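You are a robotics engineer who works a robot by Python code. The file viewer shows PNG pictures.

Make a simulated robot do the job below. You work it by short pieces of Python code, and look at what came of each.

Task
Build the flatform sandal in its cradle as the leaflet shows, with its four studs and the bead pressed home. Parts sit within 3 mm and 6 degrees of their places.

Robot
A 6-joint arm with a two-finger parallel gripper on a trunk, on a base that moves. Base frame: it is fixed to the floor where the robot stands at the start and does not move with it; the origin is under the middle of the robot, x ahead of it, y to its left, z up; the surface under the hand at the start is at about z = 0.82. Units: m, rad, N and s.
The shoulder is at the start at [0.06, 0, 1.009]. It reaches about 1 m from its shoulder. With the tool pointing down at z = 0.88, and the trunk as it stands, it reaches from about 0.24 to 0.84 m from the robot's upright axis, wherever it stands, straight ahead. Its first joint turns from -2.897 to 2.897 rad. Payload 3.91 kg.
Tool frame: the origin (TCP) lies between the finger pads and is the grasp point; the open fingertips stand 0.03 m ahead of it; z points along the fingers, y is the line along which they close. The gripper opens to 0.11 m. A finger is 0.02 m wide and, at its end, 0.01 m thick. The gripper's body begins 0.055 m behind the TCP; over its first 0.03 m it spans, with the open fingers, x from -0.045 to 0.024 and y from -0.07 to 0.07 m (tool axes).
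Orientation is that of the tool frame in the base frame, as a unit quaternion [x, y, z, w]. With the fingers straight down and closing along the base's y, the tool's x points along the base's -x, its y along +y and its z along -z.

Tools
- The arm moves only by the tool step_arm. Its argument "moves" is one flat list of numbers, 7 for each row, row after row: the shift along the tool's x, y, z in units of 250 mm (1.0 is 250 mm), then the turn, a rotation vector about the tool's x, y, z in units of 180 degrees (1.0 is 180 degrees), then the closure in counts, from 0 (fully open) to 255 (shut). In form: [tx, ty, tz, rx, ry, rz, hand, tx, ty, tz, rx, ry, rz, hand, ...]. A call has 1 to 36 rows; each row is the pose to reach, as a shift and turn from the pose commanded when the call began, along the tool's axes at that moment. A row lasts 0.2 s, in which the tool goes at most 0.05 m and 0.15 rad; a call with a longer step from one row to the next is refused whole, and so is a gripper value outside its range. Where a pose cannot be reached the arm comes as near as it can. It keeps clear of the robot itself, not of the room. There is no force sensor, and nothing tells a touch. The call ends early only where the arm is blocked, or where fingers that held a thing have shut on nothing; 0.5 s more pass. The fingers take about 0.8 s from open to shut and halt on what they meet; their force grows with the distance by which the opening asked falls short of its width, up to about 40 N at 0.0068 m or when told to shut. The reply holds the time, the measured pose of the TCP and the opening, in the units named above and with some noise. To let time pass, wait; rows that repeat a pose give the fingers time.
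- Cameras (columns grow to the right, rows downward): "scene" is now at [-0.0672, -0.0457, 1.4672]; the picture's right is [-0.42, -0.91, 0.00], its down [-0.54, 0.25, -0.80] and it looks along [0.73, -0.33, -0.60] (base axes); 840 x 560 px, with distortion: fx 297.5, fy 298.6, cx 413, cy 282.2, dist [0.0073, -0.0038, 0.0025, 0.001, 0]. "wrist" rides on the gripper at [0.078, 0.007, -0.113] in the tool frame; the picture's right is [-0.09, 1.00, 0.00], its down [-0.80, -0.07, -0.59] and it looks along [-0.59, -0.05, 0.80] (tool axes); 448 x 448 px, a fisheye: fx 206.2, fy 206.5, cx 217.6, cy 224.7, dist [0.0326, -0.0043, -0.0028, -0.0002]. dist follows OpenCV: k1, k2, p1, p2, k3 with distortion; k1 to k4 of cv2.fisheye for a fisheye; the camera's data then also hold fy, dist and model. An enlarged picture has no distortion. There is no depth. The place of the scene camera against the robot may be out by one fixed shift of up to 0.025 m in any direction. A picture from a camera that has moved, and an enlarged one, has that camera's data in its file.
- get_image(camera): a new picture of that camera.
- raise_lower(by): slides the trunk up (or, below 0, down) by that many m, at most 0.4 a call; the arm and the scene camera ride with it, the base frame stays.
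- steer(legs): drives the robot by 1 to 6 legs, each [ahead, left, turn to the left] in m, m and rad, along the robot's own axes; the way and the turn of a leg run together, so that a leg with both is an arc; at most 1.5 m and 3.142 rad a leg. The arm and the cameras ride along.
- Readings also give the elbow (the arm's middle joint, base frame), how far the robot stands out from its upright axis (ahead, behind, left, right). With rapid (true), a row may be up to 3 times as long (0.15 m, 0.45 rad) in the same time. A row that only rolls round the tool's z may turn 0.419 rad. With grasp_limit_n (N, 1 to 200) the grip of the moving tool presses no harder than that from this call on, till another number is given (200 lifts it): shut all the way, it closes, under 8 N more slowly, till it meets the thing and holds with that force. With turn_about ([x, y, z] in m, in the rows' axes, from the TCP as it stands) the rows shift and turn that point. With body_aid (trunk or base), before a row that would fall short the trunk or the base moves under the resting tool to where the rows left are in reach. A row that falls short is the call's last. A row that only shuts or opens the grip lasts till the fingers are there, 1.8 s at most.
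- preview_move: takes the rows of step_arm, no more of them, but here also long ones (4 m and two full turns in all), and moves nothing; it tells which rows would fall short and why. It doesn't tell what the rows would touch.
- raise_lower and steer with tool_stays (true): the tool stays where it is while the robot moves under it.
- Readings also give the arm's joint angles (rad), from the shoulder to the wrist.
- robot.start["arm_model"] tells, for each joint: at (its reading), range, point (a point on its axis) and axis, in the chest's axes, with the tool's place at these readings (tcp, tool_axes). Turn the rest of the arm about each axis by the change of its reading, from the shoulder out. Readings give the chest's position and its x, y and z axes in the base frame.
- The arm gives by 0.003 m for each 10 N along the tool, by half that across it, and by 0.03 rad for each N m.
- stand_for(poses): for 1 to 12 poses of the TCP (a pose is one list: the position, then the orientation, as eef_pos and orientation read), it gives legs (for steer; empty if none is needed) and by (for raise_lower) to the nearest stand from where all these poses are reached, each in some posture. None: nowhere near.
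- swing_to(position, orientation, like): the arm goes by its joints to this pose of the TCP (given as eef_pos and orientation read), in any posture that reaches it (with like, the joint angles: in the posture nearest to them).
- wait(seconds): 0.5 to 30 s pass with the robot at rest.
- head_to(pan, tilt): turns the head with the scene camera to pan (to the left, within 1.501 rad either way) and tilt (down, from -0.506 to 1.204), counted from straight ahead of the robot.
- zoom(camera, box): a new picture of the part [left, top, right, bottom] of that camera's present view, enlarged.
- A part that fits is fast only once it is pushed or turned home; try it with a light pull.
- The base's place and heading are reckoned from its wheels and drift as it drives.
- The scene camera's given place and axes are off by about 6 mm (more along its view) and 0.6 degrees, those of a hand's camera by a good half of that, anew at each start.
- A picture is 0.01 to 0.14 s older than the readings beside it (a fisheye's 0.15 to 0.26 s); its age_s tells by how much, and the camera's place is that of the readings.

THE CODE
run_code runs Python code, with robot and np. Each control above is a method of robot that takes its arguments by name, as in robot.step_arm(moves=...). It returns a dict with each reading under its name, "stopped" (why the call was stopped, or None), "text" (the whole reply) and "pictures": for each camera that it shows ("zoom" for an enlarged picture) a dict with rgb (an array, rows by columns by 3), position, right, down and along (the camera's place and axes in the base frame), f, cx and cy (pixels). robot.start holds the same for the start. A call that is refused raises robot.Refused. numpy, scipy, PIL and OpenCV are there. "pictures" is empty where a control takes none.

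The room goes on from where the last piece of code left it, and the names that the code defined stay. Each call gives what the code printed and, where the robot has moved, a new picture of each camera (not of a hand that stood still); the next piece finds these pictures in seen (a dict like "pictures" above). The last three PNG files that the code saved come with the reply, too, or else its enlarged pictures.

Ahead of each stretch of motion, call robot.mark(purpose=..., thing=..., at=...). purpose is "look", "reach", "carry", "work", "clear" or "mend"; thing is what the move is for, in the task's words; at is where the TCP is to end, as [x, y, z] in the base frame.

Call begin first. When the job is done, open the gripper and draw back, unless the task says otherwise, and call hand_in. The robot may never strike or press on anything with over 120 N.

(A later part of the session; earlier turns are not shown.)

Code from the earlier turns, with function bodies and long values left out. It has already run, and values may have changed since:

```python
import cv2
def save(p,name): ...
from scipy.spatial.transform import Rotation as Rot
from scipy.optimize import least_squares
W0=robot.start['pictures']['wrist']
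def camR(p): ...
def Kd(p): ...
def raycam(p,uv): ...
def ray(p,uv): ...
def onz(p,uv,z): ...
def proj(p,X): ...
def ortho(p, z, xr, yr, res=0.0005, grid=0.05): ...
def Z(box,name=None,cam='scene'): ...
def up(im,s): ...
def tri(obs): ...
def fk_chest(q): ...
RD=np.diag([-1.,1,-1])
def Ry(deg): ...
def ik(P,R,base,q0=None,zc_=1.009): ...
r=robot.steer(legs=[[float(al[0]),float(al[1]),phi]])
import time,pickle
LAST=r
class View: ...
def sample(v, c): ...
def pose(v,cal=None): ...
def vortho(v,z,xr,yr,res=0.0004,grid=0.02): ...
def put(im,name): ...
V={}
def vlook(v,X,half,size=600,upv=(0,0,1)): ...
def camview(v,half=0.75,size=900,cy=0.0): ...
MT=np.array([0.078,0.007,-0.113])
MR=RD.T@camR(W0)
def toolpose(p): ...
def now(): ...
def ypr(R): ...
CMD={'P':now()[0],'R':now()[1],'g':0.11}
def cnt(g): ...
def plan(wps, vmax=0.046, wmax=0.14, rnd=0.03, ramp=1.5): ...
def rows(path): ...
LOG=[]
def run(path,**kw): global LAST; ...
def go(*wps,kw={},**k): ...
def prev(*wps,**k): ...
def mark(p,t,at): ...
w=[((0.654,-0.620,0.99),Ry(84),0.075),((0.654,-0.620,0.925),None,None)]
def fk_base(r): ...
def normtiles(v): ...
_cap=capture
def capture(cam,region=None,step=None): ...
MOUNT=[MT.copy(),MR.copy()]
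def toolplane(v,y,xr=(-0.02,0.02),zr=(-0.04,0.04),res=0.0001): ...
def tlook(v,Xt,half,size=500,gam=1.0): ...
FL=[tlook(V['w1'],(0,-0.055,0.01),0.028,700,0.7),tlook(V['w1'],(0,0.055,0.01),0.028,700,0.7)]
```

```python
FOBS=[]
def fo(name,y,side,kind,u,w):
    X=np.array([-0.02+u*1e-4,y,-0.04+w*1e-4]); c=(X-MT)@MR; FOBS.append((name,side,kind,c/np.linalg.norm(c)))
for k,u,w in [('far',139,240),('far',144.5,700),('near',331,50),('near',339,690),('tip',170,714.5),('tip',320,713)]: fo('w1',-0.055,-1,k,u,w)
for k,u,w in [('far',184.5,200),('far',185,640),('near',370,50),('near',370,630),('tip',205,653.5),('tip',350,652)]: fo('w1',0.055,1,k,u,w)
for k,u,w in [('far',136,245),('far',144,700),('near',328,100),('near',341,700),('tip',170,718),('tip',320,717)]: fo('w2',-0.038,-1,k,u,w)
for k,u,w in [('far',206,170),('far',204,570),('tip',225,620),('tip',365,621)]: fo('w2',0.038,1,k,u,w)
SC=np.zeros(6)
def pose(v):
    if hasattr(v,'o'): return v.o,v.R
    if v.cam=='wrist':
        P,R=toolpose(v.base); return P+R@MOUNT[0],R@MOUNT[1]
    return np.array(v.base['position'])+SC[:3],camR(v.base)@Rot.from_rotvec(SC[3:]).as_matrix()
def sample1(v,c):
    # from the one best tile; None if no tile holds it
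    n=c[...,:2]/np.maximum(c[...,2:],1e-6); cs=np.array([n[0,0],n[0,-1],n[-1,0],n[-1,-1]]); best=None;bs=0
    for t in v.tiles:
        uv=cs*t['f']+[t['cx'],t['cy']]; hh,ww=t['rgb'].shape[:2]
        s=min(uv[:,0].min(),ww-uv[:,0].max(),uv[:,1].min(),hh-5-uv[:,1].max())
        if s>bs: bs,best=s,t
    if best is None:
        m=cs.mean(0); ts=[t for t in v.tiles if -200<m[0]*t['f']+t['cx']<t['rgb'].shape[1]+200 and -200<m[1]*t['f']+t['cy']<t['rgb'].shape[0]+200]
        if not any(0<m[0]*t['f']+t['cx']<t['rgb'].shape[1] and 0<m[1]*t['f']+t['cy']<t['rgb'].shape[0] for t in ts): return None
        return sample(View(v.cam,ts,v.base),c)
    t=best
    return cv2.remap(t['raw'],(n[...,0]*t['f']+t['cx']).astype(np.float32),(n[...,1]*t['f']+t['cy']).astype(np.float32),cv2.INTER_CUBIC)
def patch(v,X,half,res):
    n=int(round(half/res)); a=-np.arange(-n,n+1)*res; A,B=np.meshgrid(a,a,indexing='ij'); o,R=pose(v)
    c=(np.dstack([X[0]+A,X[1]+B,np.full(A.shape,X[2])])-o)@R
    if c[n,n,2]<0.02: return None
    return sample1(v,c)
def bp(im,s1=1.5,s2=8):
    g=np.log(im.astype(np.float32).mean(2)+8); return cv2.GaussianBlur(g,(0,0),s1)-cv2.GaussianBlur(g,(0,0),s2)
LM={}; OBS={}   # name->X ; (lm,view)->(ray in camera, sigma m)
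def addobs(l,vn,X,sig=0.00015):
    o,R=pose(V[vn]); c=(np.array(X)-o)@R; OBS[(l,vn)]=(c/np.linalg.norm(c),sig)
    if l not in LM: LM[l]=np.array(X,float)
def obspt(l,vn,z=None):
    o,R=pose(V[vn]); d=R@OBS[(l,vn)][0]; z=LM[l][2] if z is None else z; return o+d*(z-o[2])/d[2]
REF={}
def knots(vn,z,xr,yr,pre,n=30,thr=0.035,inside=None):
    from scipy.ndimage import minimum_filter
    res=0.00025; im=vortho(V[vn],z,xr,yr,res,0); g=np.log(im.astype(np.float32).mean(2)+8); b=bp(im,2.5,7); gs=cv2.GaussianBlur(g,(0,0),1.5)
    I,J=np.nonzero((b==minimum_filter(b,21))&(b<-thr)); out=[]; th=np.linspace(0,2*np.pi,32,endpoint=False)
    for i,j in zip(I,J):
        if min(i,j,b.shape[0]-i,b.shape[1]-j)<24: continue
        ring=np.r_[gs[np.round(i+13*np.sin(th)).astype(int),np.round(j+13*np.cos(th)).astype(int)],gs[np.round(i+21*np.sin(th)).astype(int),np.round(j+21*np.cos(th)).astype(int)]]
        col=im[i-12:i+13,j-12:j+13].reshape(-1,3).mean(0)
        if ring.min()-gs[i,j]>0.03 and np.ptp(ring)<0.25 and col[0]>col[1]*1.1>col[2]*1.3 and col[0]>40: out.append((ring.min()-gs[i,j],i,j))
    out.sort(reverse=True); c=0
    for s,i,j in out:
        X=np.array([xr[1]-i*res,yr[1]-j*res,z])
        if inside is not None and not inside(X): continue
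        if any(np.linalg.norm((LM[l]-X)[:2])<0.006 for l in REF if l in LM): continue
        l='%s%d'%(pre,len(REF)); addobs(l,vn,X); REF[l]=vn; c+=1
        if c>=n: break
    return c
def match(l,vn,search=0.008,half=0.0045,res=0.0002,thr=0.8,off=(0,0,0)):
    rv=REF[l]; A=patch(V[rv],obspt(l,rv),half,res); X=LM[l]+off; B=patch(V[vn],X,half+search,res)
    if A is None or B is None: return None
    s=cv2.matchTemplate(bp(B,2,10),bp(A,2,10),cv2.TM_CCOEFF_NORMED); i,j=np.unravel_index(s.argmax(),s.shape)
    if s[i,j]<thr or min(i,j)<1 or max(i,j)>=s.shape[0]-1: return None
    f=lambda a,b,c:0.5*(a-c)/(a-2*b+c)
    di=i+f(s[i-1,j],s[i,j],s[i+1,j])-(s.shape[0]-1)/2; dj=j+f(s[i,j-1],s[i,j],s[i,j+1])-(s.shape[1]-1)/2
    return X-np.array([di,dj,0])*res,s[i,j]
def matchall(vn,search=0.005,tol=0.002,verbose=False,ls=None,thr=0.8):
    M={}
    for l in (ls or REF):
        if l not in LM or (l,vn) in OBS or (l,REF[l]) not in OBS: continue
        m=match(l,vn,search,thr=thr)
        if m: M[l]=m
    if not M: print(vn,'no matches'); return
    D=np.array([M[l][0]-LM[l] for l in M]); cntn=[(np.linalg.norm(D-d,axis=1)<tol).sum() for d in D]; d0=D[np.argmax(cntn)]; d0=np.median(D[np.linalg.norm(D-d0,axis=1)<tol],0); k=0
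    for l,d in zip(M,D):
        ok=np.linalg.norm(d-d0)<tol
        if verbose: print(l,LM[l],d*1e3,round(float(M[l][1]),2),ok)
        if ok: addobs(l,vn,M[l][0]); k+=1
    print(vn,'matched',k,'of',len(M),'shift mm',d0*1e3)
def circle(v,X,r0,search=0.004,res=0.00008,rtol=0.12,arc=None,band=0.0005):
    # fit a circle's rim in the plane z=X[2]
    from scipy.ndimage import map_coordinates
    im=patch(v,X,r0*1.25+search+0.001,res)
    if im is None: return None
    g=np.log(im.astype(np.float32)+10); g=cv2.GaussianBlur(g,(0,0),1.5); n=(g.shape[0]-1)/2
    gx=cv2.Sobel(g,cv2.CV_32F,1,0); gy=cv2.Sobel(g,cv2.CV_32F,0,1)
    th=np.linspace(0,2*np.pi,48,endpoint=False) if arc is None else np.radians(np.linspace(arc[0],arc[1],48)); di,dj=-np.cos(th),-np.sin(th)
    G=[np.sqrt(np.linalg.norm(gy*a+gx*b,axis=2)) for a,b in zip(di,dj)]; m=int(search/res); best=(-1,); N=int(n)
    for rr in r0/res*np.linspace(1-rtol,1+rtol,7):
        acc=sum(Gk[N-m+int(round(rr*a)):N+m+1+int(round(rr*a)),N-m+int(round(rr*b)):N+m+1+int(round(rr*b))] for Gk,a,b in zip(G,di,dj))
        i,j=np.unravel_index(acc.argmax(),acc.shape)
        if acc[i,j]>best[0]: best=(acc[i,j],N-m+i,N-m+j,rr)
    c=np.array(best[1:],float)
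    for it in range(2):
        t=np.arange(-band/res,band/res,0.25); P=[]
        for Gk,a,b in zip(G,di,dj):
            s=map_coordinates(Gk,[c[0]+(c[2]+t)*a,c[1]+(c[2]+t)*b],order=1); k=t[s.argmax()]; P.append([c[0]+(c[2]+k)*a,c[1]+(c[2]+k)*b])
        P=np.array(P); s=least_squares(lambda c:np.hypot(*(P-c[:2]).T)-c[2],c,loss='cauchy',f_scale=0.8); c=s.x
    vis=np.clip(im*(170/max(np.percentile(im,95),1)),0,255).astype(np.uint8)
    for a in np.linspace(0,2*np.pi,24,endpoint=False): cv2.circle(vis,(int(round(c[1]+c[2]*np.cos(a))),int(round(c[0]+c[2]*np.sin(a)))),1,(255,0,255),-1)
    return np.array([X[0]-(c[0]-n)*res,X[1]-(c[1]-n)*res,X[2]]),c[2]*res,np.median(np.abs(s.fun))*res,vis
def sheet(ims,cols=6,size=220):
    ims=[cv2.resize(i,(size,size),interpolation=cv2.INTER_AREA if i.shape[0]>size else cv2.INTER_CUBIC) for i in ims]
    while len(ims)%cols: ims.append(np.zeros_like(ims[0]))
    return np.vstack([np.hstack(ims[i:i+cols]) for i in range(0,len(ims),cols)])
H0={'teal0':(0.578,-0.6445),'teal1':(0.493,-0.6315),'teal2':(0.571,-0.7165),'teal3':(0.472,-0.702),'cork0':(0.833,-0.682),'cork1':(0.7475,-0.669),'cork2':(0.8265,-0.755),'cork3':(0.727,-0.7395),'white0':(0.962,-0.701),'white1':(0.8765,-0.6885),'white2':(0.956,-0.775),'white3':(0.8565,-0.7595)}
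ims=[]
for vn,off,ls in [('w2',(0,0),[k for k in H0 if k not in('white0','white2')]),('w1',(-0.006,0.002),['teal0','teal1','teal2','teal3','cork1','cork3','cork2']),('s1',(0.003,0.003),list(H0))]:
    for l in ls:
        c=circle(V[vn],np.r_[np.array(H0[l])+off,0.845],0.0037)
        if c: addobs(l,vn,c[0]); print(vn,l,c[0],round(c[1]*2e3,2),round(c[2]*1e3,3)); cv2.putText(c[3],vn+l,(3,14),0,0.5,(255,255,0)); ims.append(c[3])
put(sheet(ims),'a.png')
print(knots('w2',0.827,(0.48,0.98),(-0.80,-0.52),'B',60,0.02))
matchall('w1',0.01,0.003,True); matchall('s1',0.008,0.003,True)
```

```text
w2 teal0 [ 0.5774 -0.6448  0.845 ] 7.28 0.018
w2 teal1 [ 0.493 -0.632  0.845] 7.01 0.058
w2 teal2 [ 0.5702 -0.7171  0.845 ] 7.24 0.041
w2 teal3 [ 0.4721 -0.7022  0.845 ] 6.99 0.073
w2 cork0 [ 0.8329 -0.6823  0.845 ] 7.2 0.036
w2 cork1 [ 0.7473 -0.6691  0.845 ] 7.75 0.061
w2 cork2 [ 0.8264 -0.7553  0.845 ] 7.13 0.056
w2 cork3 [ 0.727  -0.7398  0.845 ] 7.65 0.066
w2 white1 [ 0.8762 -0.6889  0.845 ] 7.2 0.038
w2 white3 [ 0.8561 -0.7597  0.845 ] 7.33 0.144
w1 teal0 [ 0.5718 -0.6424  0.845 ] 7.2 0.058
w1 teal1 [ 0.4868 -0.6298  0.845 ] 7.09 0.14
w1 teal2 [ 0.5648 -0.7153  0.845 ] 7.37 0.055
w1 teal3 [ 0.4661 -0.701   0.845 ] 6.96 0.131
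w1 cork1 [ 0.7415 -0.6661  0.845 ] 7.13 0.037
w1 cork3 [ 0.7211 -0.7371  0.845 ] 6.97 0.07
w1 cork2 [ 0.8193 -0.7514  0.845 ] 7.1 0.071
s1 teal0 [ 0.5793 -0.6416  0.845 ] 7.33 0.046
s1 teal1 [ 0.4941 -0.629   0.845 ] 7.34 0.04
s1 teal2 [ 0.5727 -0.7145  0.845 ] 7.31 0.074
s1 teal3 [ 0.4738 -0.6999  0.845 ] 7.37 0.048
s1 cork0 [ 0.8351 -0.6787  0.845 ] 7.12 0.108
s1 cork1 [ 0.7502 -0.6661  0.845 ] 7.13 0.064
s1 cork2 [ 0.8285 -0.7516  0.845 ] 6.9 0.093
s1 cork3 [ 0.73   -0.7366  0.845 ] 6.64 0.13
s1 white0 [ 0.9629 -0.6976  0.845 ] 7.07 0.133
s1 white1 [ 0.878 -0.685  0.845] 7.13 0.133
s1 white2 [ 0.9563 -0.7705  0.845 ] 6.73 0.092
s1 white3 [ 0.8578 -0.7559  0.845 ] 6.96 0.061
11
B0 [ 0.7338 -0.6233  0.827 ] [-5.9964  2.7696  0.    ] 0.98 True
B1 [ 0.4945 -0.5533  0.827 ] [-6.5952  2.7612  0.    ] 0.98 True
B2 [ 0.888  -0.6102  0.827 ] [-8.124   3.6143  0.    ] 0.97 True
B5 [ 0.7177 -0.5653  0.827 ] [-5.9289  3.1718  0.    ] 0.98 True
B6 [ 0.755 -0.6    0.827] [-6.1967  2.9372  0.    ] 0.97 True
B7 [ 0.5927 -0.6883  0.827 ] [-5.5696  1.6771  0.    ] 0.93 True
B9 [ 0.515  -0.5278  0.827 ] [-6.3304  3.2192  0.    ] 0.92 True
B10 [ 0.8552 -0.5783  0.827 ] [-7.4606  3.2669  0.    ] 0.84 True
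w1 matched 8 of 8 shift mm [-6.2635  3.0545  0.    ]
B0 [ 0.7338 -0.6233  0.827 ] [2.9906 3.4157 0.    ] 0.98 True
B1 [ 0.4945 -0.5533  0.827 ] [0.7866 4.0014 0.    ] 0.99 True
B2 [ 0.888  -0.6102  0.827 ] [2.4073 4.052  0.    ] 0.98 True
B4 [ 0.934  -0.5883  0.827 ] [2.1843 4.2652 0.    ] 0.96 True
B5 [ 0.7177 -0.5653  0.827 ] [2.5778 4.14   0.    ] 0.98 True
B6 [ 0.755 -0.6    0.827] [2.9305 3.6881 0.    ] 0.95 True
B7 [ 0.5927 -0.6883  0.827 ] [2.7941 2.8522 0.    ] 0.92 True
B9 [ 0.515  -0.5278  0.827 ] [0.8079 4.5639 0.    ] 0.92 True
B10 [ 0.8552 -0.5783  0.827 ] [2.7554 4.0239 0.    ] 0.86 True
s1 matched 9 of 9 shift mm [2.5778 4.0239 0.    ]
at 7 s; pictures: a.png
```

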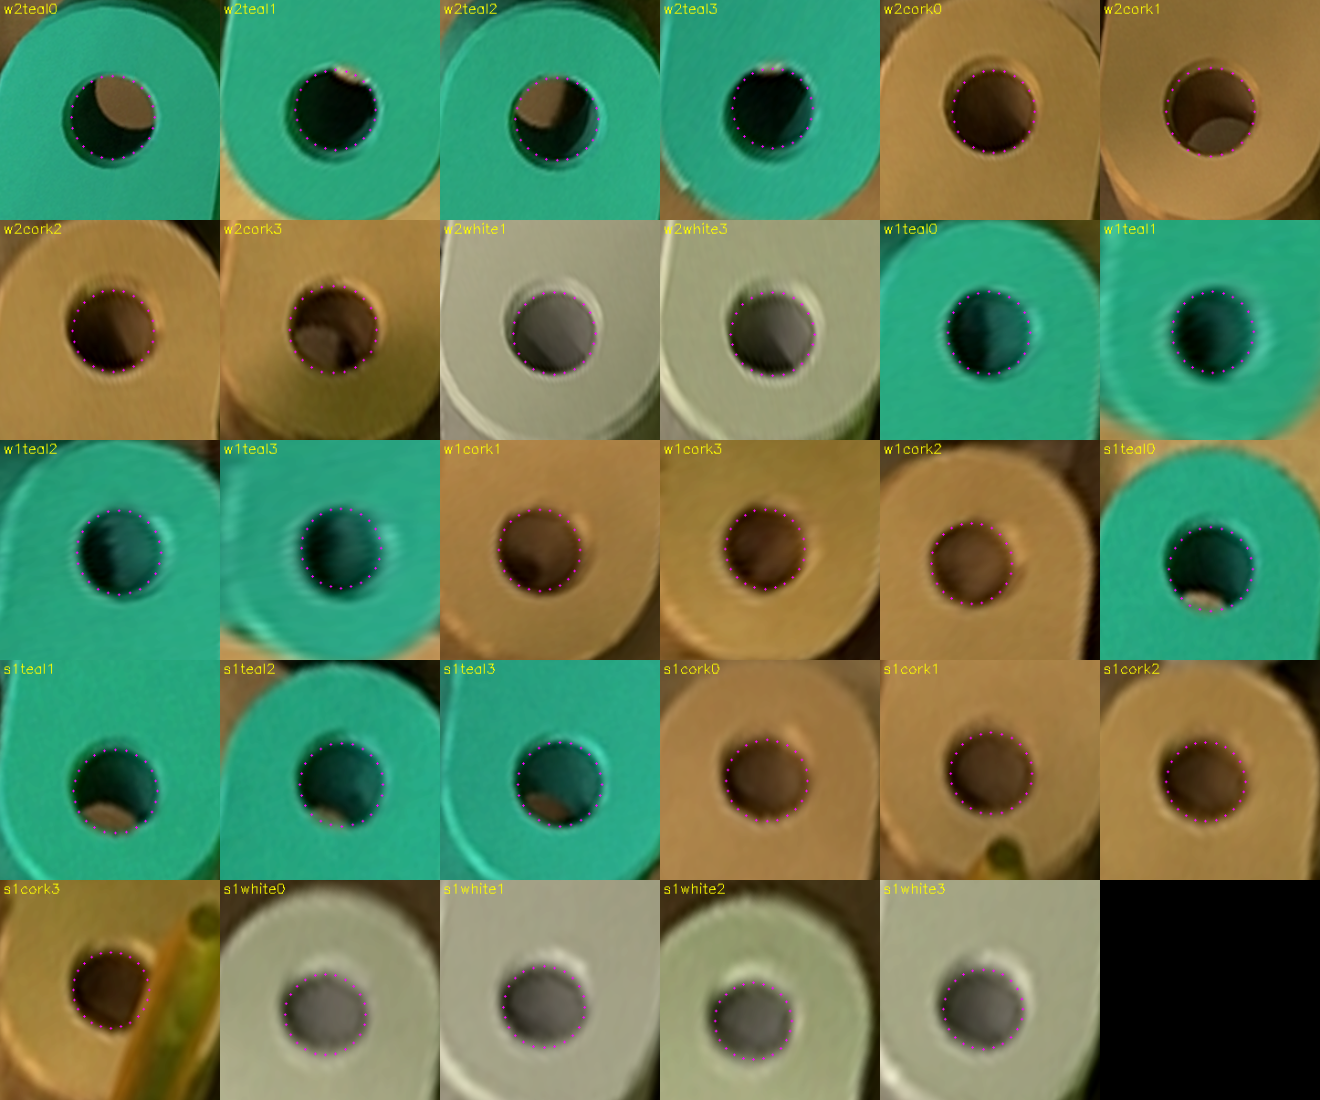

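```python
V['s2'].tiles+=capture('scene',(50,300,260,540)).tiles
V['s1'].head=V['s2'].head=0
def inrecess(X): return 0.582<X[0]<0.63 and -0.365<X[1]<-0.15
print(knots('w1',0.836,(0.575,0.64),(-0.37,-0.14),'R',30,0.015,inrecess))
def oncr(X): return not(0.55<X[0]<0.64 and -0.37<X[1]<-0.135)
print(knots('w1',0.84,(0.532,0.665),(-0.392,-0.115),'C',30,0.015,oncr))
def ontable(X): return not(0.52<X[0]<0.70 and -0.42<X[1]<-0.09) and X[1]>-0.49
print(knots('w1',0.821,(0.45,0.76),(-0.5,-0.18),'T',40,0.015,ontable))
print(knots('w1',0.821,(0.47,0.69),(-0.18,0.0),'T',40,0.015,ontable))
print(knots('w1',0.827,(0.77,0.93),(-0.47,-0.24),'P',40,0.015))
matchall('s2',0.013,0.005,True)
matchall('s1',0.013,0.004,False,[l for l in REF if l[0]!='B'])
def BA(verbose=True,active=None):
    from scipy.sparse import lil_matrix
    global SC
    ls=[l for l in LM if sum((l,v) in OBS for v in V)>=2]; vs=[v for v in V if any((l,v) in OBS for l in ls)]
    grp=lambda l:l.rstrip('0123456789'); gs=sorted({grp(l) for l in ls if not l.startswith('_')})
    li={l:i for i,l in enumerate(ls)}; vi={v:i for i,v in enumerate(vs)}; gi={g:i for i,g in enumerate(gs)}
    keys=[k for k in OBS if k[0] in li and k[1] in vi]; Li=np.array([li[k[0]] for k in keys]); Vi=np.array([vi[k[1]] for k in keys]); C=np.array([OBS[k][0] for k in keys]); Sg=np.array([OBS[k][1] for k in keys])
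    E1=np.cross(C,[0,1,0]); E1/=np.linalg.norm(E1,axis=1,keepdims=True); E2=np.cross(C,E1)
    O0=np.array([pose(V[v])[0] for v in vs]); R0=np.array([pose(V[v])[1] for v in vs]); L0=np.array([LM[l] for l in ls])
    gl=np.array([li[l] for l in ls if grp(l) in gi]); gg=np.array([gi[grp(l)] for l in ls if grp(l) in gi]); G0=np.array([np.median(L0[gl[gg==i],2]) for i in range(len(gs))])
    wv=[v for v in vs if V[v].cam=='wrist']; wi=[vi[v] for v in wv]
    Pc=np.array([toolpose(V[v].base)[0] for v in wv]); Rc=np.array([toolpose(V[v].base)[1] for v in wv]); Pe=np.array([V[v].read['eef_pos'] for v in wv]); Re=Rot.from_quat([V[v].read['orientation'] for v in wv]).as_matrix()
    Pk=np.array([V[v].cmd['P'] for v in wv]); Rk=np.array([V[v].cmd['R'] for v in wv]); wk=np.array([0.1 if (v=='w1' or getattr(V[v],'touch',0)) else 1 for v in wv])[:,None]
    nv,nl=len(vs),len(ls); rv=lambda A,B:Rot.from_matrix(A@np.swapaxes(B,-1,-2)).as_rotvec()
    sv=[v for v in vs if V[v].cam=='scene']; pairs=[(vi[a],vi[b]) for a,b in zip(sv[:-1],sv[1:]) if V[a].head==V[b].head]
    def un(x):
        p=x[16:16+6*nv].reshape(-1,6)
        return MT+x[:3],MR@Rot.from_rotvec(x[3:6]).as_matrix(),O0+p[:,:3],R0@Rot.from_rotvec(p[:,3:]).as_matrix(),L0+x[16+6*nv:16+6*nv+3*nl].reshape(-1,3),G0+x[16+6*nv+3*nl:]
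    def f(x,raw=False):
        mt,mr,O,R,L,G=un(x); c=np.einsum('ni,nij->nj',L[Li]-O[Vi],R[Vi]); e=np.c_[(c*E1).sum(1),(c*E2).sum(1)]
        if raw: return e
        e=e/Sg[:,None]; n2=(e**2).sum(1,keepdims=True)/4+1e-12; out=[(e*np.sqrt(np.log1p(n2)/n2)).ravel()]
        e=(L[gl,2]-G[gg])/0.0001; out.append(np.sign(e)*2*np.sqrt(np.log1p(e*e/4)))
        Rt=R[wi]@mr.T; Pt=O[wi]-Rt@mt
        out+=[((Pt-Pc)/0.0012).ravel(),((Pt-Pe)/0.0012).ravel(),(rv(Rt,Rc)/0.0015).ravel(),(rv(Rt,Re)/0.002).ravel(),((Pt-Pk-x[6:9])/0.0007*wk).ravel(),((rv(Rt,Rk)-x[9:12])/0.003*wk).ravel(),x[:3]/0.004,x[3:6]/0.007,x[6:12]/0.003]
        fr=[]
        for name,side,kind,cc in FOBS:
            d=mr@cc; y=side*((0.055 if name=='w1' else 0.0378+x[15])+0.0004+x[12]); X=mt+d*(y-mt[1])/d[1]
            fr.append({'far':X[0]+0.01+x[13],'near':X[0]-0.01-x[13],'tip':X[2]-0.03-x[14]}[kind]/0.00025)
        out+=[np.array(fr),x[12:16]/0.0005]
        for a,b in pairs: out+=[(O[a]-O[b])/0.0004,rv(R[a],R[b])/0.0005]
        for v in sv: out+=[(O[vi[v]]-V[v].base['position'])/0.02,rv(R[vi[v]],camR(V[v].base))/0.02]
        return np.concatenate(out)
    x=np.zeros(16+6*nv+3*nl+len(gs))
    s=least_squares(f,x,method='lm',x_scale=1e-3,diff_step=None,max_nfev=60*len(x)); x=s.x
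    mt,mr,O,R,L,G=un(x); MOUNT[:]=[mt,mr]
    for v in vs: V[v].o,V[v].R=O[vi[v]],R[vi[v]]
    for l in ls: LM[l]=L[li[l]]
    for l in LM:
        if l not in li and grp(l) in gi:
            vv=[v for v in V if (l,v) in OBS]
            if vv: LM[l]=obspt(l,vv[0],G[gi[grp(l)]])
    v=V[sv[-1]]; SC=np.r_[v.o-v.base['position'],Rot.from_matrix(camR(v.base).T@v.R).as_rotvec()]
    e=np.linalg.norm(f(x,True),axis=1)*1e3; sd=np.sqrt(np.diag(np.linalg.pinv(s.jac.T@s.jac)))
    GZ.update(zip(gs,G)); KOFF[:]=x[6:12]
    print('cost',round(2*s.cost),'n',len(s.fun)-len(x),'mount',(mt-MT)*1e3,np.degrees(x[3:6]),'sd',sd[:3]*1e3,np.degrees(sd[3:6]),'\n cmdoff',x[6:9]*1e3,np.degrees(x[9:12]),'fing',x[12:16]*1e3)
    print(' planes',{g:round(float(z),4) for g,z in zip(gs,G)},'median err',np.median(e).round(3),'bad',[(k,round(float(a),2)) for k,a in zip(keys,e) if a>0.4])
    if verbose:
        for v in wv[-(verbose if verbose>1 else 99):]:
            P,Rt=tool(V[v]); print(' ',v,P,ypr(Rt),'-cmd',(P-V[v].cmd['P'])*1e3,ypr(Rt)-ypr(V[v].cmd['R']))
        print(' scene off',SC[:3]*1e3,np.degrees(SC[3:]))
    return [k for k,a in zip(keys,e) if a>0.6]
GZ={}; KOFF=np.zeros(6)
def tool(v):
    o,R=pose(v); Rt=R@MOUNT[1].T; return o-Rt@MOUNT[0],Rt
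t=time.time(); bad=BA(); print(time.time()-t)
put(np.hstack([toolplane(V['w1'],-0.0554),toolplane(V['w1'],0.0554),toolplane(V['w2'],-0.0382),toolplane(V['w2'],0.0382)]),'a.png')
```

```text
8
12
13
9
14
B7 [ 0.5927 -0.6883  0.827 ] [2.6609 2.7954 0.    ] 0.9 True
R11 [ 0.6085 -0.185   0.836 ] [5.341  5.1353 0.    ] 0.99 True
R12 [ 0.6005 -0.2045  0.836 ] [5.5304 5.0251 0.    ] 0.98 True
R13 [ 0.616  -0.2505  0.836 ] [5.9352 4.072  0.    ] 0.97 True
R14 [ 0.606  -0.3598  0.836 ] [5.8882 2.1229 0.    ] 0.92 True
R15 [ 0.6048 -0.284   0.836 ] [5.7558 3.2908 0.    ] 0.98 True
R16 [ 0.5925 -0.3283  0.836 ] [5.6624 2.5748 0.    ] 0.99 True
R17 [ 0.5855 -0.2388  0.836 ] [5.5038 4.1788 0.    ] 0.84 True
C19 [ 0.6475 -0.3443  0.84  ] [7.1351 2.6801 0.    ] 0.99 True
C20 [ 0.5415 -0.3785  0.84  ] [6.2015 2.1953 0.    ] 0.95 True
C21 [ 0.65   -0.2485  0.84  ] [7.0513 4.2078 0.    ] 0.97 True
C22 [ 0.561  -0.3775  0.84  ] [6.3891 2.1056 0.    ] 0.98 True
C23 [ 0.6522 -0.2008  0.84  ] [7.2547 5.4447 0.    ] 0.93 True
C24 [ 0.5423 -0.3198  0.84  ] [5.9546 2.6404 0.    ] 0.96 True
C26 [ 0.6585 -0.1745  0.84  ] [7.4161 6.2207 0.    ] 0.87 True
C27 [ 0.6425 -0.145   0.84  ] [6.6682 6.2248 0.    ] 0.94 True
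C28 [ 0.5403 -0.1315  0.84  ] [ -6.0117 -12.1365   0.    ] 0.91 False
C29 [ 0.6548 -0.158   0.84  ] [6.9707 6.1841 0.    ] 0.9 True
C30 [ 0.641  -0.2575  0.84  ] [6.8216 4.0819 0.    ] 0.94 True
T31 [ 0.7412 -0.2818  0.821 ] [7.078  3.6766 0.    ] 0.98 True
T33 [ 0.475  -0.2605  0.821 ] [3.1211 3.184  0.    ] 0.98 True
T37 [ 0.7135 -0.2315  0.821 ] [6.4002 4.623  0.    ] 0.98 True
T39 [ 0.4735 -0.2762  0.821 ] [3.0941 2.7429 0.    ] 0.95 True
T40 [ 0.7502 -0.2142  0.821 ] [7.326  5.1053 0.    ] 0.91 True
T43 [ 0.5135 -0.186   0.821 ] [2.9055 4.7669 0.    ] 0.82 True
T45 [ 0.6182 -0.0772  0.821 ] [4.6501 8.1026 0.    ] 0.98 True
T47 [ 0.635  -0.0858  0.821 ] [5.0552 8.0077 0.    ] 0.96 True
P54 [ 0.8185 -0.3438  0.827 ] [10.1086  3.1407  0.    ] 0.97 True
P57 [ 0.9183 -0.2675  0.827 ] [11.9883  4.8992  0.    ] 0.99 False
P60 [ 0.8083 -0.2815  0.827 ] [10.2026  4.2959  0.    ] 0.94 True
P61 [ 0.919 -0.306  0.827] [11.732  4.058  0.   ] 0.9 False
P65 [ 0.7833 -0.3047  0.827 ] [9.7303 3.7448 0.    ] 0.96 True
s2 matched 29 of 32 shift mm [6.3891 4.0819 0.    ]
s1 matched 12 of 13 shift mm [5.4041 5.2796 0.    ]
cost 53 n 194 mount [-4.0367 -2.0629  0.2915] [-0.3849  0.2934  0.2269] sd [0.5613 0.2004 1.1501] [0.0556 0.0725 0.0584] 
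 cmdoff [ 0.7018  2.9549 -0.7799] [ 0.0868  0.0222 -0.0449] fing [ 0.1774 -0.3745 -0.0177  0.3124]
 planes {'B': 0.8288, 'C': 0.8406, 'P': 0.8287, 'R': 0.8357, 'T': 0.8195, 'cork': 0.8463, 'teal': 0.8461, 'white': 0.8456} median err 0.06 bad []
  w1 [ 0.6725 -0.3798  1.0858] [-5.6474 -0.0849 -0.0303] -cmd [-0.0024  0.402  -0.2216] [ 0.0033 -0.0254  0.1386]
  w2 [ 0.6547 -0.6169  0.9242] [83.9097 -0.0442  0.1731] -cmd [ 0.7471  3.1413 -0.8279] [-0.0903 -0.0442  0.1731]
 scene off [  5.2233   2.7119 -10.7348] [0.1814 0.095  0.1405]
2.0072460174560547
at 7 s; pictures: a.png
```

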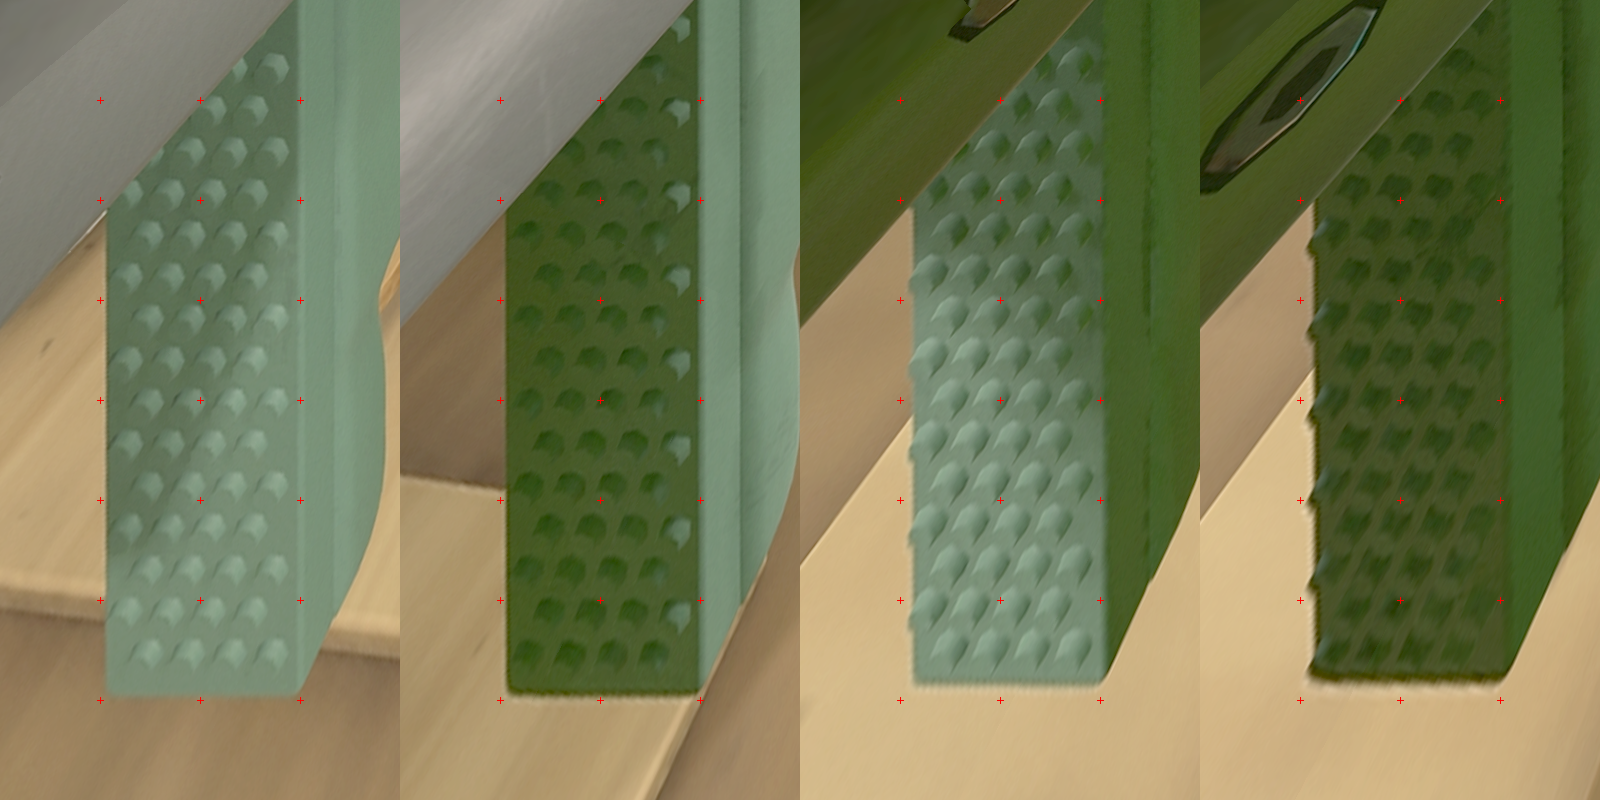

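```python
P0,R0_=toolpose(V['w1'].base); Roff=Ry(-5.65)@R0_.T
CMD['R']=Roff@CMD['R']; CMD['P']=P0+Roff@(CMD['P']-P0); V['w2'].cmd=dict(CMD); print(CMD['P'],ypr(CMD['R']))
matchall('s2',0.003,0.0015); bad=BA()
def gam(im,g=0.6): return (255*(im/255.)**g).astype(np.uint8)
put(gam(vortho(V['w2'],0.8465,(0.57,0.73),(-0.81,-0.55),0.0002,0.01)),'a.png')
put(gam(vortho(V['s1'],0.8465,(0.57,0.73),(-0.81,-0.55),0.0002,0.01)),'b.png')
put(gam(vortho(V['w1'],GZ['C'],(0.52,0.68),(-0.385,-0.125),0.0002,0.01),0.8),'c.png')
```

```text
[ 0.6542 -0.6195  0.9243] [84.0007  0.0595  0.1689]
s2 matched 2 of 2 shift mm [-0.3338 -0.1487  0.    ]
cost 54 n 198 mount [-4.0591 -2.0716  0.2864] [-0.3752  0.2958  0.2251] sd [0.5609 0.2001 1.1501] [0.0554 0.0724 0.0584] 
 cmdoff [ 0.5206  2.5253 -0.1267] [ 0.0092  0.0499 -0.0439] fing [ 0.1747 -0.3755 -0.0172  0.3132]
 planes {'B': 0.8288, 'C': 0.8406, 'P': 0.8286, 'R': 0.8357, 'T': 0.8195, 'cork': 0.8463, 'teal': 0.8461, 'white': 0.8455} median err 0.06 bad []
  w1 [ 0.6725 -0.3798  1.0858] [-5.649  -0.0875 -0.0306] -cmd [ 0.0323  0.4182 -0.2454] [ 0.0017 -0.028   0.1383]
  w2 [ 0.6547 -0.6168  0.9241] [83.9124 -0.0403  0.1859] -cmd [ 0.5538  2.6839 -0.1324] [-0.0883 -0.0998  0.017 ]
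 scene off [  5.1051   2.6006 -10.8596] [0.1867 0.0836 0.1455]
at 7 s; pictures: a.png, b.png, c.png
```

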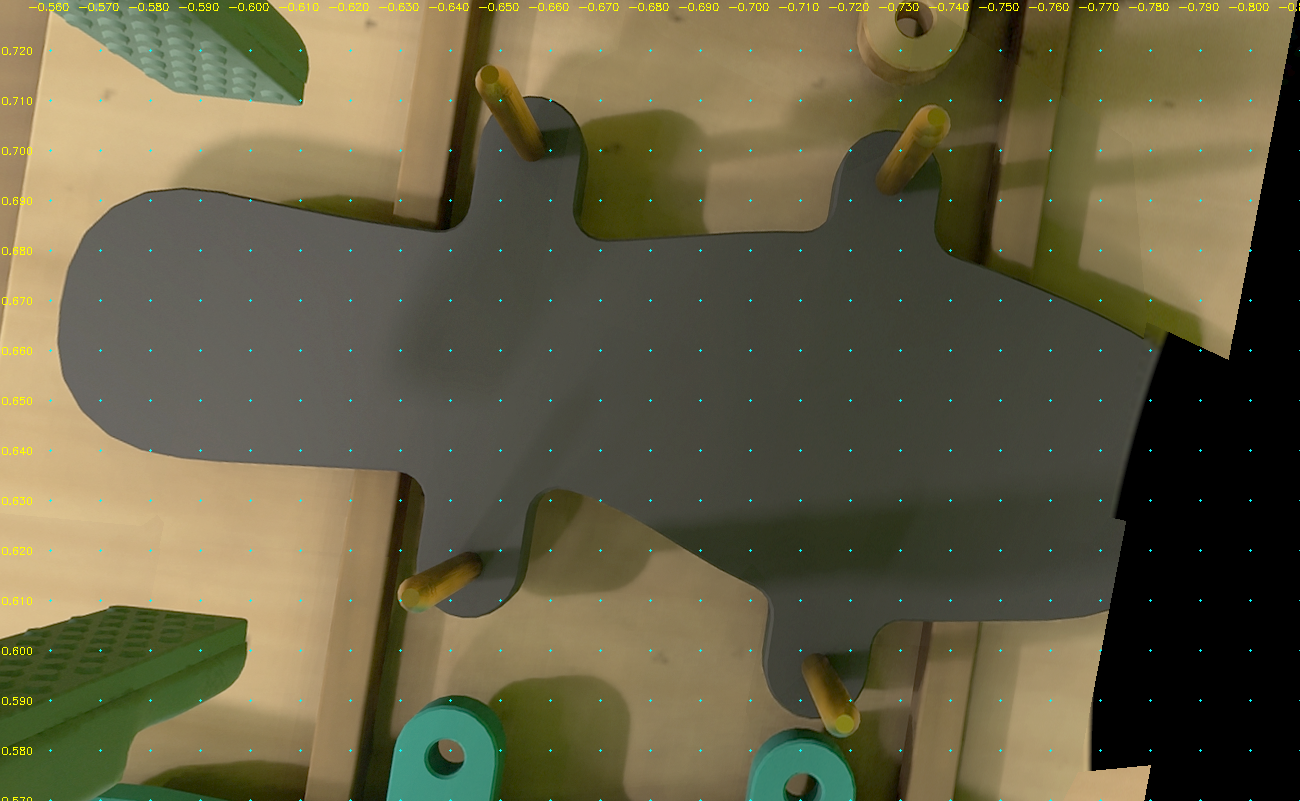

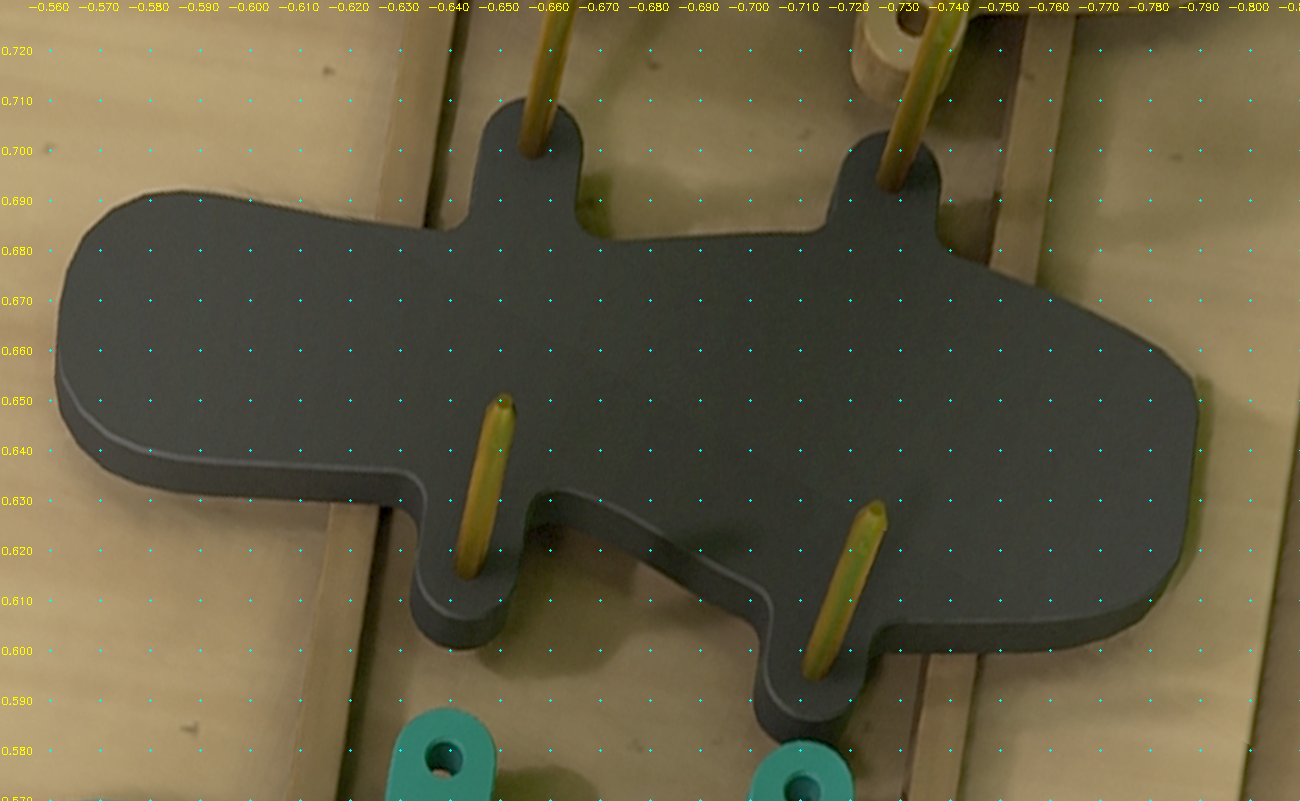

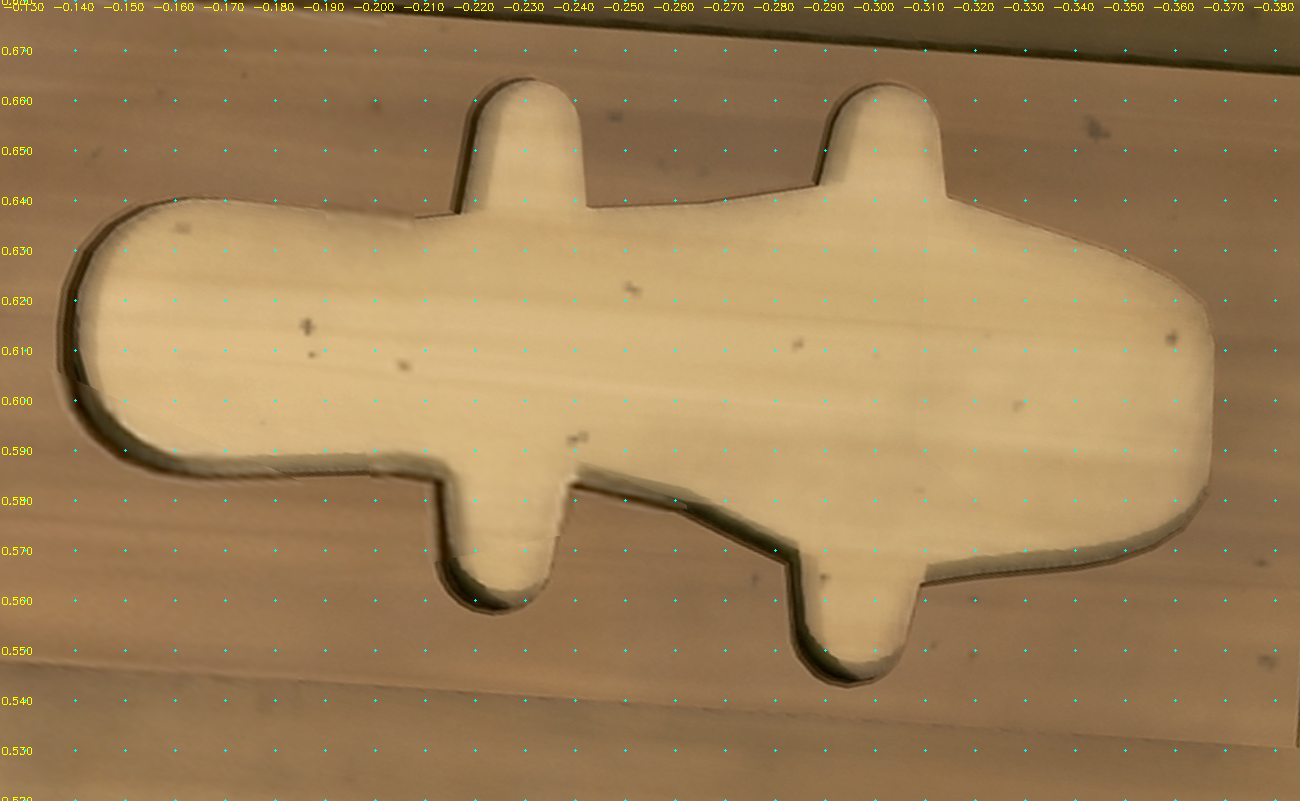

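```python
def atz(v,X,z):
    o,_=pose(v); d=np.array(X)-o; return o+d*(z-o[2])/d[2]
def tri3(obs):
    A=np.zeros((3,3)); b=np.zeros(3); L=[]
    for v,X in obs:
        o=pose(v)[0]; d=np.array(X)-o; d/=np.linalg.norm(d); M=np.eye(3)-np.outer(d,d); A+=M; b+=M@o; L.append((M,o))
    X=np.linalg.solve(A,b); return X,np.array([np.linalg.norm(M@(X-o)) for M,o in L])*1e3
op=lambda u,w:np.array([0.73-w*2e-4,-0.55-u*2e-4,0.8465])
print(tri3([(V['w2'],op(411,597)),(V['s1'],op(505,401))]),tri3([(V['w2'],op(844,723)),(V['s1'],op(877,508))]))
ims=[]; TIP=[]
for uv in [(490,75),(411,597),(936,119),(844,723)]:
    X=atz(V['w2'],op(*uv),0.8825); ob=[]
    for vn in ('w2','s1','w1'):
        c=circle(V[vn],X,0.0013,0.0008,0.00004,0.15,band=0.0003); ims.append(c[3]); ob.append((V[vn],c[0])); print(vn,c[0],c[1]*2e3)
    print(tri3(ob)); TIP.append(ob[0][1])
EAR=[]
for X,arc in [((0.6535,-0.2302),(-75,75)),((0.5685,-0.2240),(105,255)),((0.652,-0.3022),(-75,75)),((0.554,-0.2947),(105,255))]:
    c=circle(V['w1'],np.r_[X,GZ['C']],0.0113,0.0006,0.0001,0.02,arc=arc,band=0.0004); ims.append(c[3]); print(c[:3]); EAR.append(c[0])
put(sheet(ims,4,300),'a.png')
for n in ('teal','cork','white'):
    P=np.array([LM[n+str(i)] for i in range(4)]); print(n,P,[round(np.linalg.norm(P[a]-P[b])*1e3,2) for a,b in [(0,1),(2,3),(0,2),(1,3),(0,3)]])
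```

```text
(array([ 0.6168, -0.6437,  0.8842]), array([0.0197, 0.0197])) (array([ 0.5966, -0.7133,  0.8843]), array([0.183, 0.183]))
w2 [ 0.7013 -0.6559  0.8825] 3.0088528208061733
s1 [ 0.7025 -0.6568  0.8825] 2.70649698205071
w1 [ 0.7002 -0.6556  0.8825] 2.3699009054284335
(array([ 0.7008, -0.656 ,  0.8831]), array([0.2421, 0.8409, 1.024 ]))
w2 [ 0.6165 -0.643   0.8825] 3.0385413501659295
s1 [ 0.6173 -0.644   0.8825] 2.6895314808023825
w1 [ 0.6173 -0.644   0.8825] 3.190092608556709
(array([ 0.6169, -0.6435,  0.8832]), array([0.3814, 0.4024, 0.4043]))
w2 [ 0.6944 -0.7284  0.8825] 3.0066735972161833
s1 [ 0.6946 -0.7288  0.8825] 3.137448628490744
w1 [ 0.6935 -0.7288  0.8825] 2.9613597160885536
(array([ 0.6938, -0.7283,  0.8832]), array([0.4227, 0.2594, 0.4577]))
w2 [ 0.5962 -0.7134  0.8825] 2.714925456173135
s1 [ 0.5972 -0.7135  0.8825] 2.7623107699428813
w1 [ 0.5954 -0.7125  0.8825] 3.106551043396759
(array([ 0.5961, -0.7131,  0.8827]), array([0.3109, 0.679 , 0.8931]))
(array([ 0.6533, -0.23  ,  0.8406]), np.float64(0.011184563050806067), np.float64(3.186910393947855e-05))
(array([ 0.5681, -0.2239,  0.8406]), np.float64(0.010934296057241543), np.float64(0.0001721307428250164))
(array([ 0.6521, -0.3022,  0.8406]), np.float64(0.010922052078070326), np.float64(2.57920915688203e-05))
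(array([ 0.5544, -0.2948,  0.8406]), np.float64(0.011885211643716889), np.float64(5.59090742757121e-05))
teal [[ 0.5784 -0.639   0.8461]
 [ 0.4945 -0.6263  0.8461]
 [ 0.5716 -0.7106  0.8461]
 [ 0.4743 -0.696   0.8461]] [np.float64(84.89), np.float64(98.41), np.float64(71.96), np.float64(72.56), np.float64(118.7)]
cork [[ 0.8304 -0.6762  0.8463]
 [ 0.7466 -0.6633  0.8463]
 [ 0.8237 -0.7479  0.8462]
 [ 0.7263 -0.7328  0.8463]] [np.float64(84.82), np.float64(98.61), np.float64(71.98), np.float64(72.41), np.float64(118.54)]
white [[ 0.9575 -0.6953  0.8455]
 [ 0.8737 -0.6826  0.8455]
 [ 0.9508 -0.7672  0.8455]
 [ 0.8534 -0.7524  0.8455]] [np.float64(84.74), np.float64(98.43), np.float64(72.18), np.float64(72.65), np.float64(118.68)]
at 7 s; pictures: a.png
```

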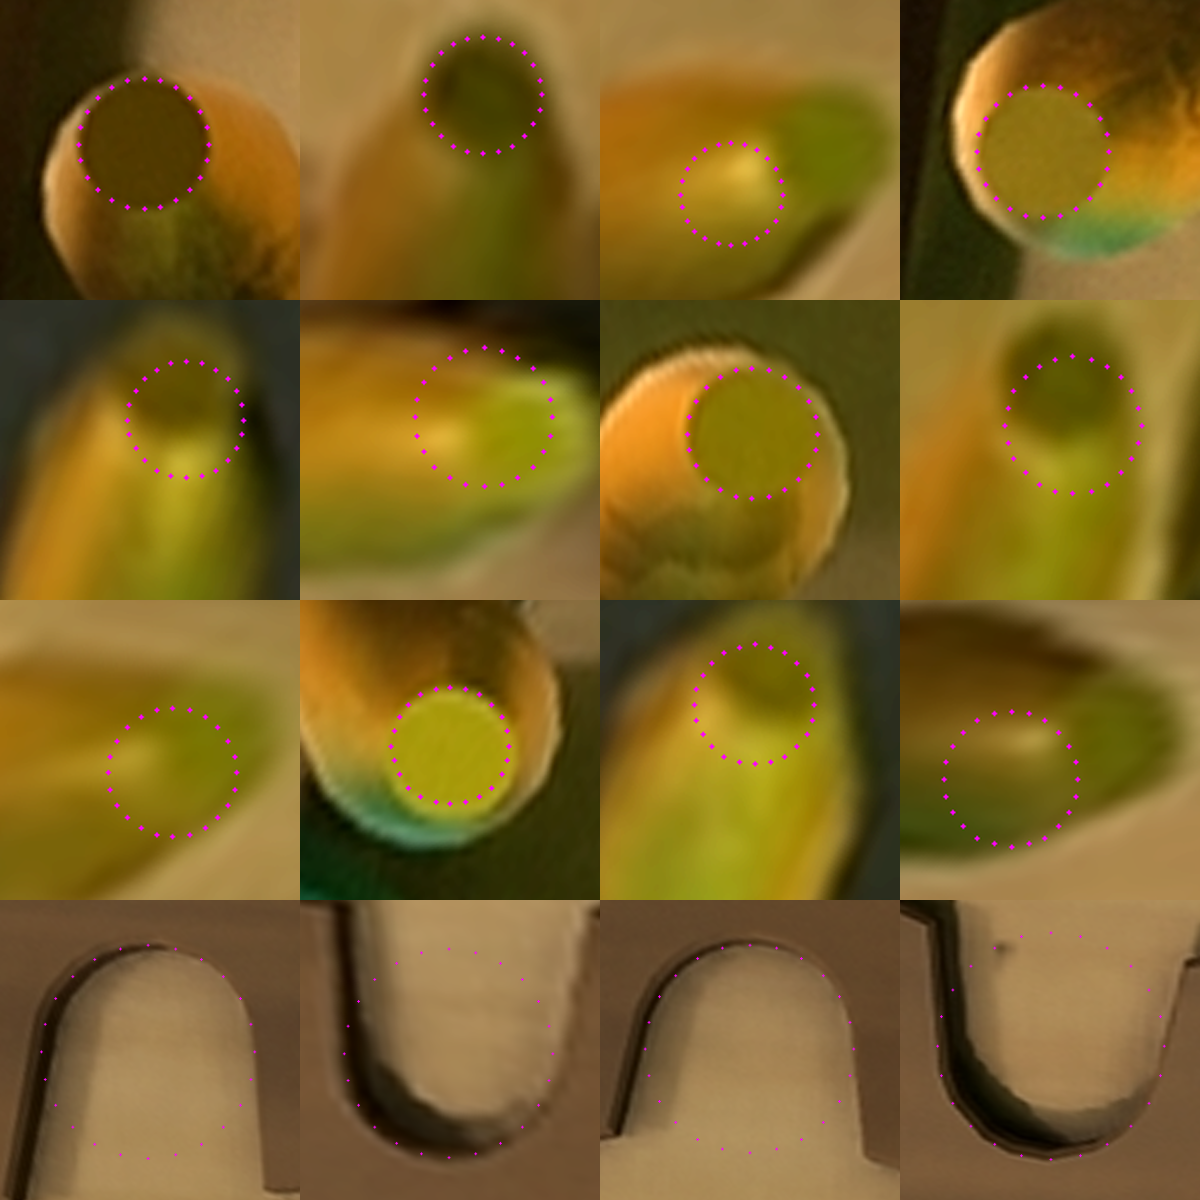

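```python
def rigid2(A,B):
    A=np.array(A)[:,:2];B=np.array(B)[:,:2]; a,b=A.mean(0),B.mean(0); H=(A-a).T@(B-b); t=np.arctan2(H[0,1]-H[1,0],H[0,0]+H[1,1]); R=np.array([[np.cos(t),-np.sin(t)],[np.sin(t),np.cos(t)]])
    return np.degrees(t),b-R@a,((A-a)@R.T+b-B)*1e3
def Rz(d): return Rot.from_euler('z',d,degrees=True).as_matrix()
Qs=[]
for n in ('teal','cork','white'):
    P=np.array([LM[n+str(i)] for i in range(4)]); d=P[0]-P[1]+P[2]-P[3]; Qs.append((P-(P[0]+P[1])/2)@Rz(np.degrees(np.arctan2(d[1],d[0]))))
Q=np.mean(Qs,0); Q[:,2]=0; print(Q*1e3)
for z in (0.8835,0.8843,0.885): print(z,rigid2(Q,[atz(V['w2'],t,z) for t in TIP]))
EARc=np.array(EAR); EARc[:,0]=[0.6533+0.01118-0.0113,0.5681-0.01093+0.0113,0.6521+0.01092-0.0113,0.5544-0.01188+0.0113]
print('recess',rigid2(Q,EARc))
def off(v):
    P,R=tool(v); return P-v.cmd['P']
tgt=np.array([0.6611,-0.6232,0.8708])
mark('reach','black outsole',tgt)
go((tgt-off(V['w2']),Ry(84.1),0.064),vmax=0.025)
V['w3']=capture('wrist'); matchall('w3'); bad=BA()
put(gam(camview(V['w3'],0.9,(1100,800),-0.5)),'a.png')
```

```text
[[ 42.4095   0.0016   0.    ]
 [-42.4095  -0.0016   0.    ]
 [ 46.5365 -71.9181   0.    ]
 [-51.9482 -71.9149   0.    ]]
0.8835 (np.float64(-8.627266804893177), array([ 0.6588, -0.6498]), array([[-0.2144, -0.1268],
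       [ 0.1808, -0.1549],
       [-0.0831,  0.1843],
       [ 0.1167,  0.0974]]))
0.8843 (np.float64(-8.627266804893182), array([ 0.6587, -0.6499]), array([[ 0.0409,  0.0253],
       [-0.004 ,  0.0638],
       [ 0.1365, -0.04  ],
       [-0.1734, -0.0491]]))
0.885 (np.float64(-8.627266804893196), array([ 0.6587, -0.6499]), array([[ 0.2644,  0.1584],
       [-0.1658,  0.2552],
       [ 0.3287, -0.2362],
       [-0.4273, -0.1774]]))
recess (np.float64(-4.248110685580409), array([ 0.6108, -0.227 ]), array([[-0.0766, -0.0885],
       [ 0.0473,  0.0495],
       [ 0.1716,  0.0531],
       [-0.1423, -0.014 ]]))
rows 4 t 8.1 stopped None gap 0.0653 
 cmd [ 0.6605 -0.6259  0.8709] [84.1  0.   0. ] 
 act [ 0.6605 -0.6265  0.8706] [83.9435 -0.2875  0.2053] err mm [-0.022  -0.5856 -0.3312] 
 eef [0.6605, -0.6237, 0.8697] q [0.037, 0.67, 0.0, 1.738, 0.005, 0.738, -1.604]
w3 matched 1 of 2 shift mm [-0.4799 -2.8127  0.    ]
cost 61 n 212 mount [-4.0362 -2.0463  0.2248] [-0.3719  0.2871  0.2281] sd [0.5485 0.1971 1.1275] [0.0553 0.0716 0.0581] 
 cmdoff [ 0.3071  1.7302 -0.4473] [ 0.0754  0.1168 -0.0723] fing [ 0.1975 -0.3724 -0.0159  0.3064]
 planes {'B': 0.8282, 'C': 0.84, 'P': 0.828, 'R': 0.8351, 'T': 0.8189, 'cork': 0.8457, 'teal': 0.8455, 'white': 0.845} median err 0.06 bad []
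  w1 [ 0.6725 -0.3798  1.0859] [-5.654  -0.0854 -0.0276] -cmd [-0.0618  0.3958 -0.2136] [-0.0033 -0.026   0.1413]
  w2 [ 0.6546 -0.6174  0.9239] [83.9079 -0.0463  0.1908] -cmd [ 0.4572  2.1018 -0.3909] [-0.0928 -0.1058  0.0219]
  w3 [ 0.6607 -0.6244  0.8704] [83.975 -0.245  0.204] -cmd [ 0.1774  1.4661 -0.5303] [-0.125 -0.245  0.204]
 scene off [  4.0559   2.4048 -10.2838] [0.1863 0.0944 0.152 ]
at 8 s; pictures: scene, wrist, a.png
```

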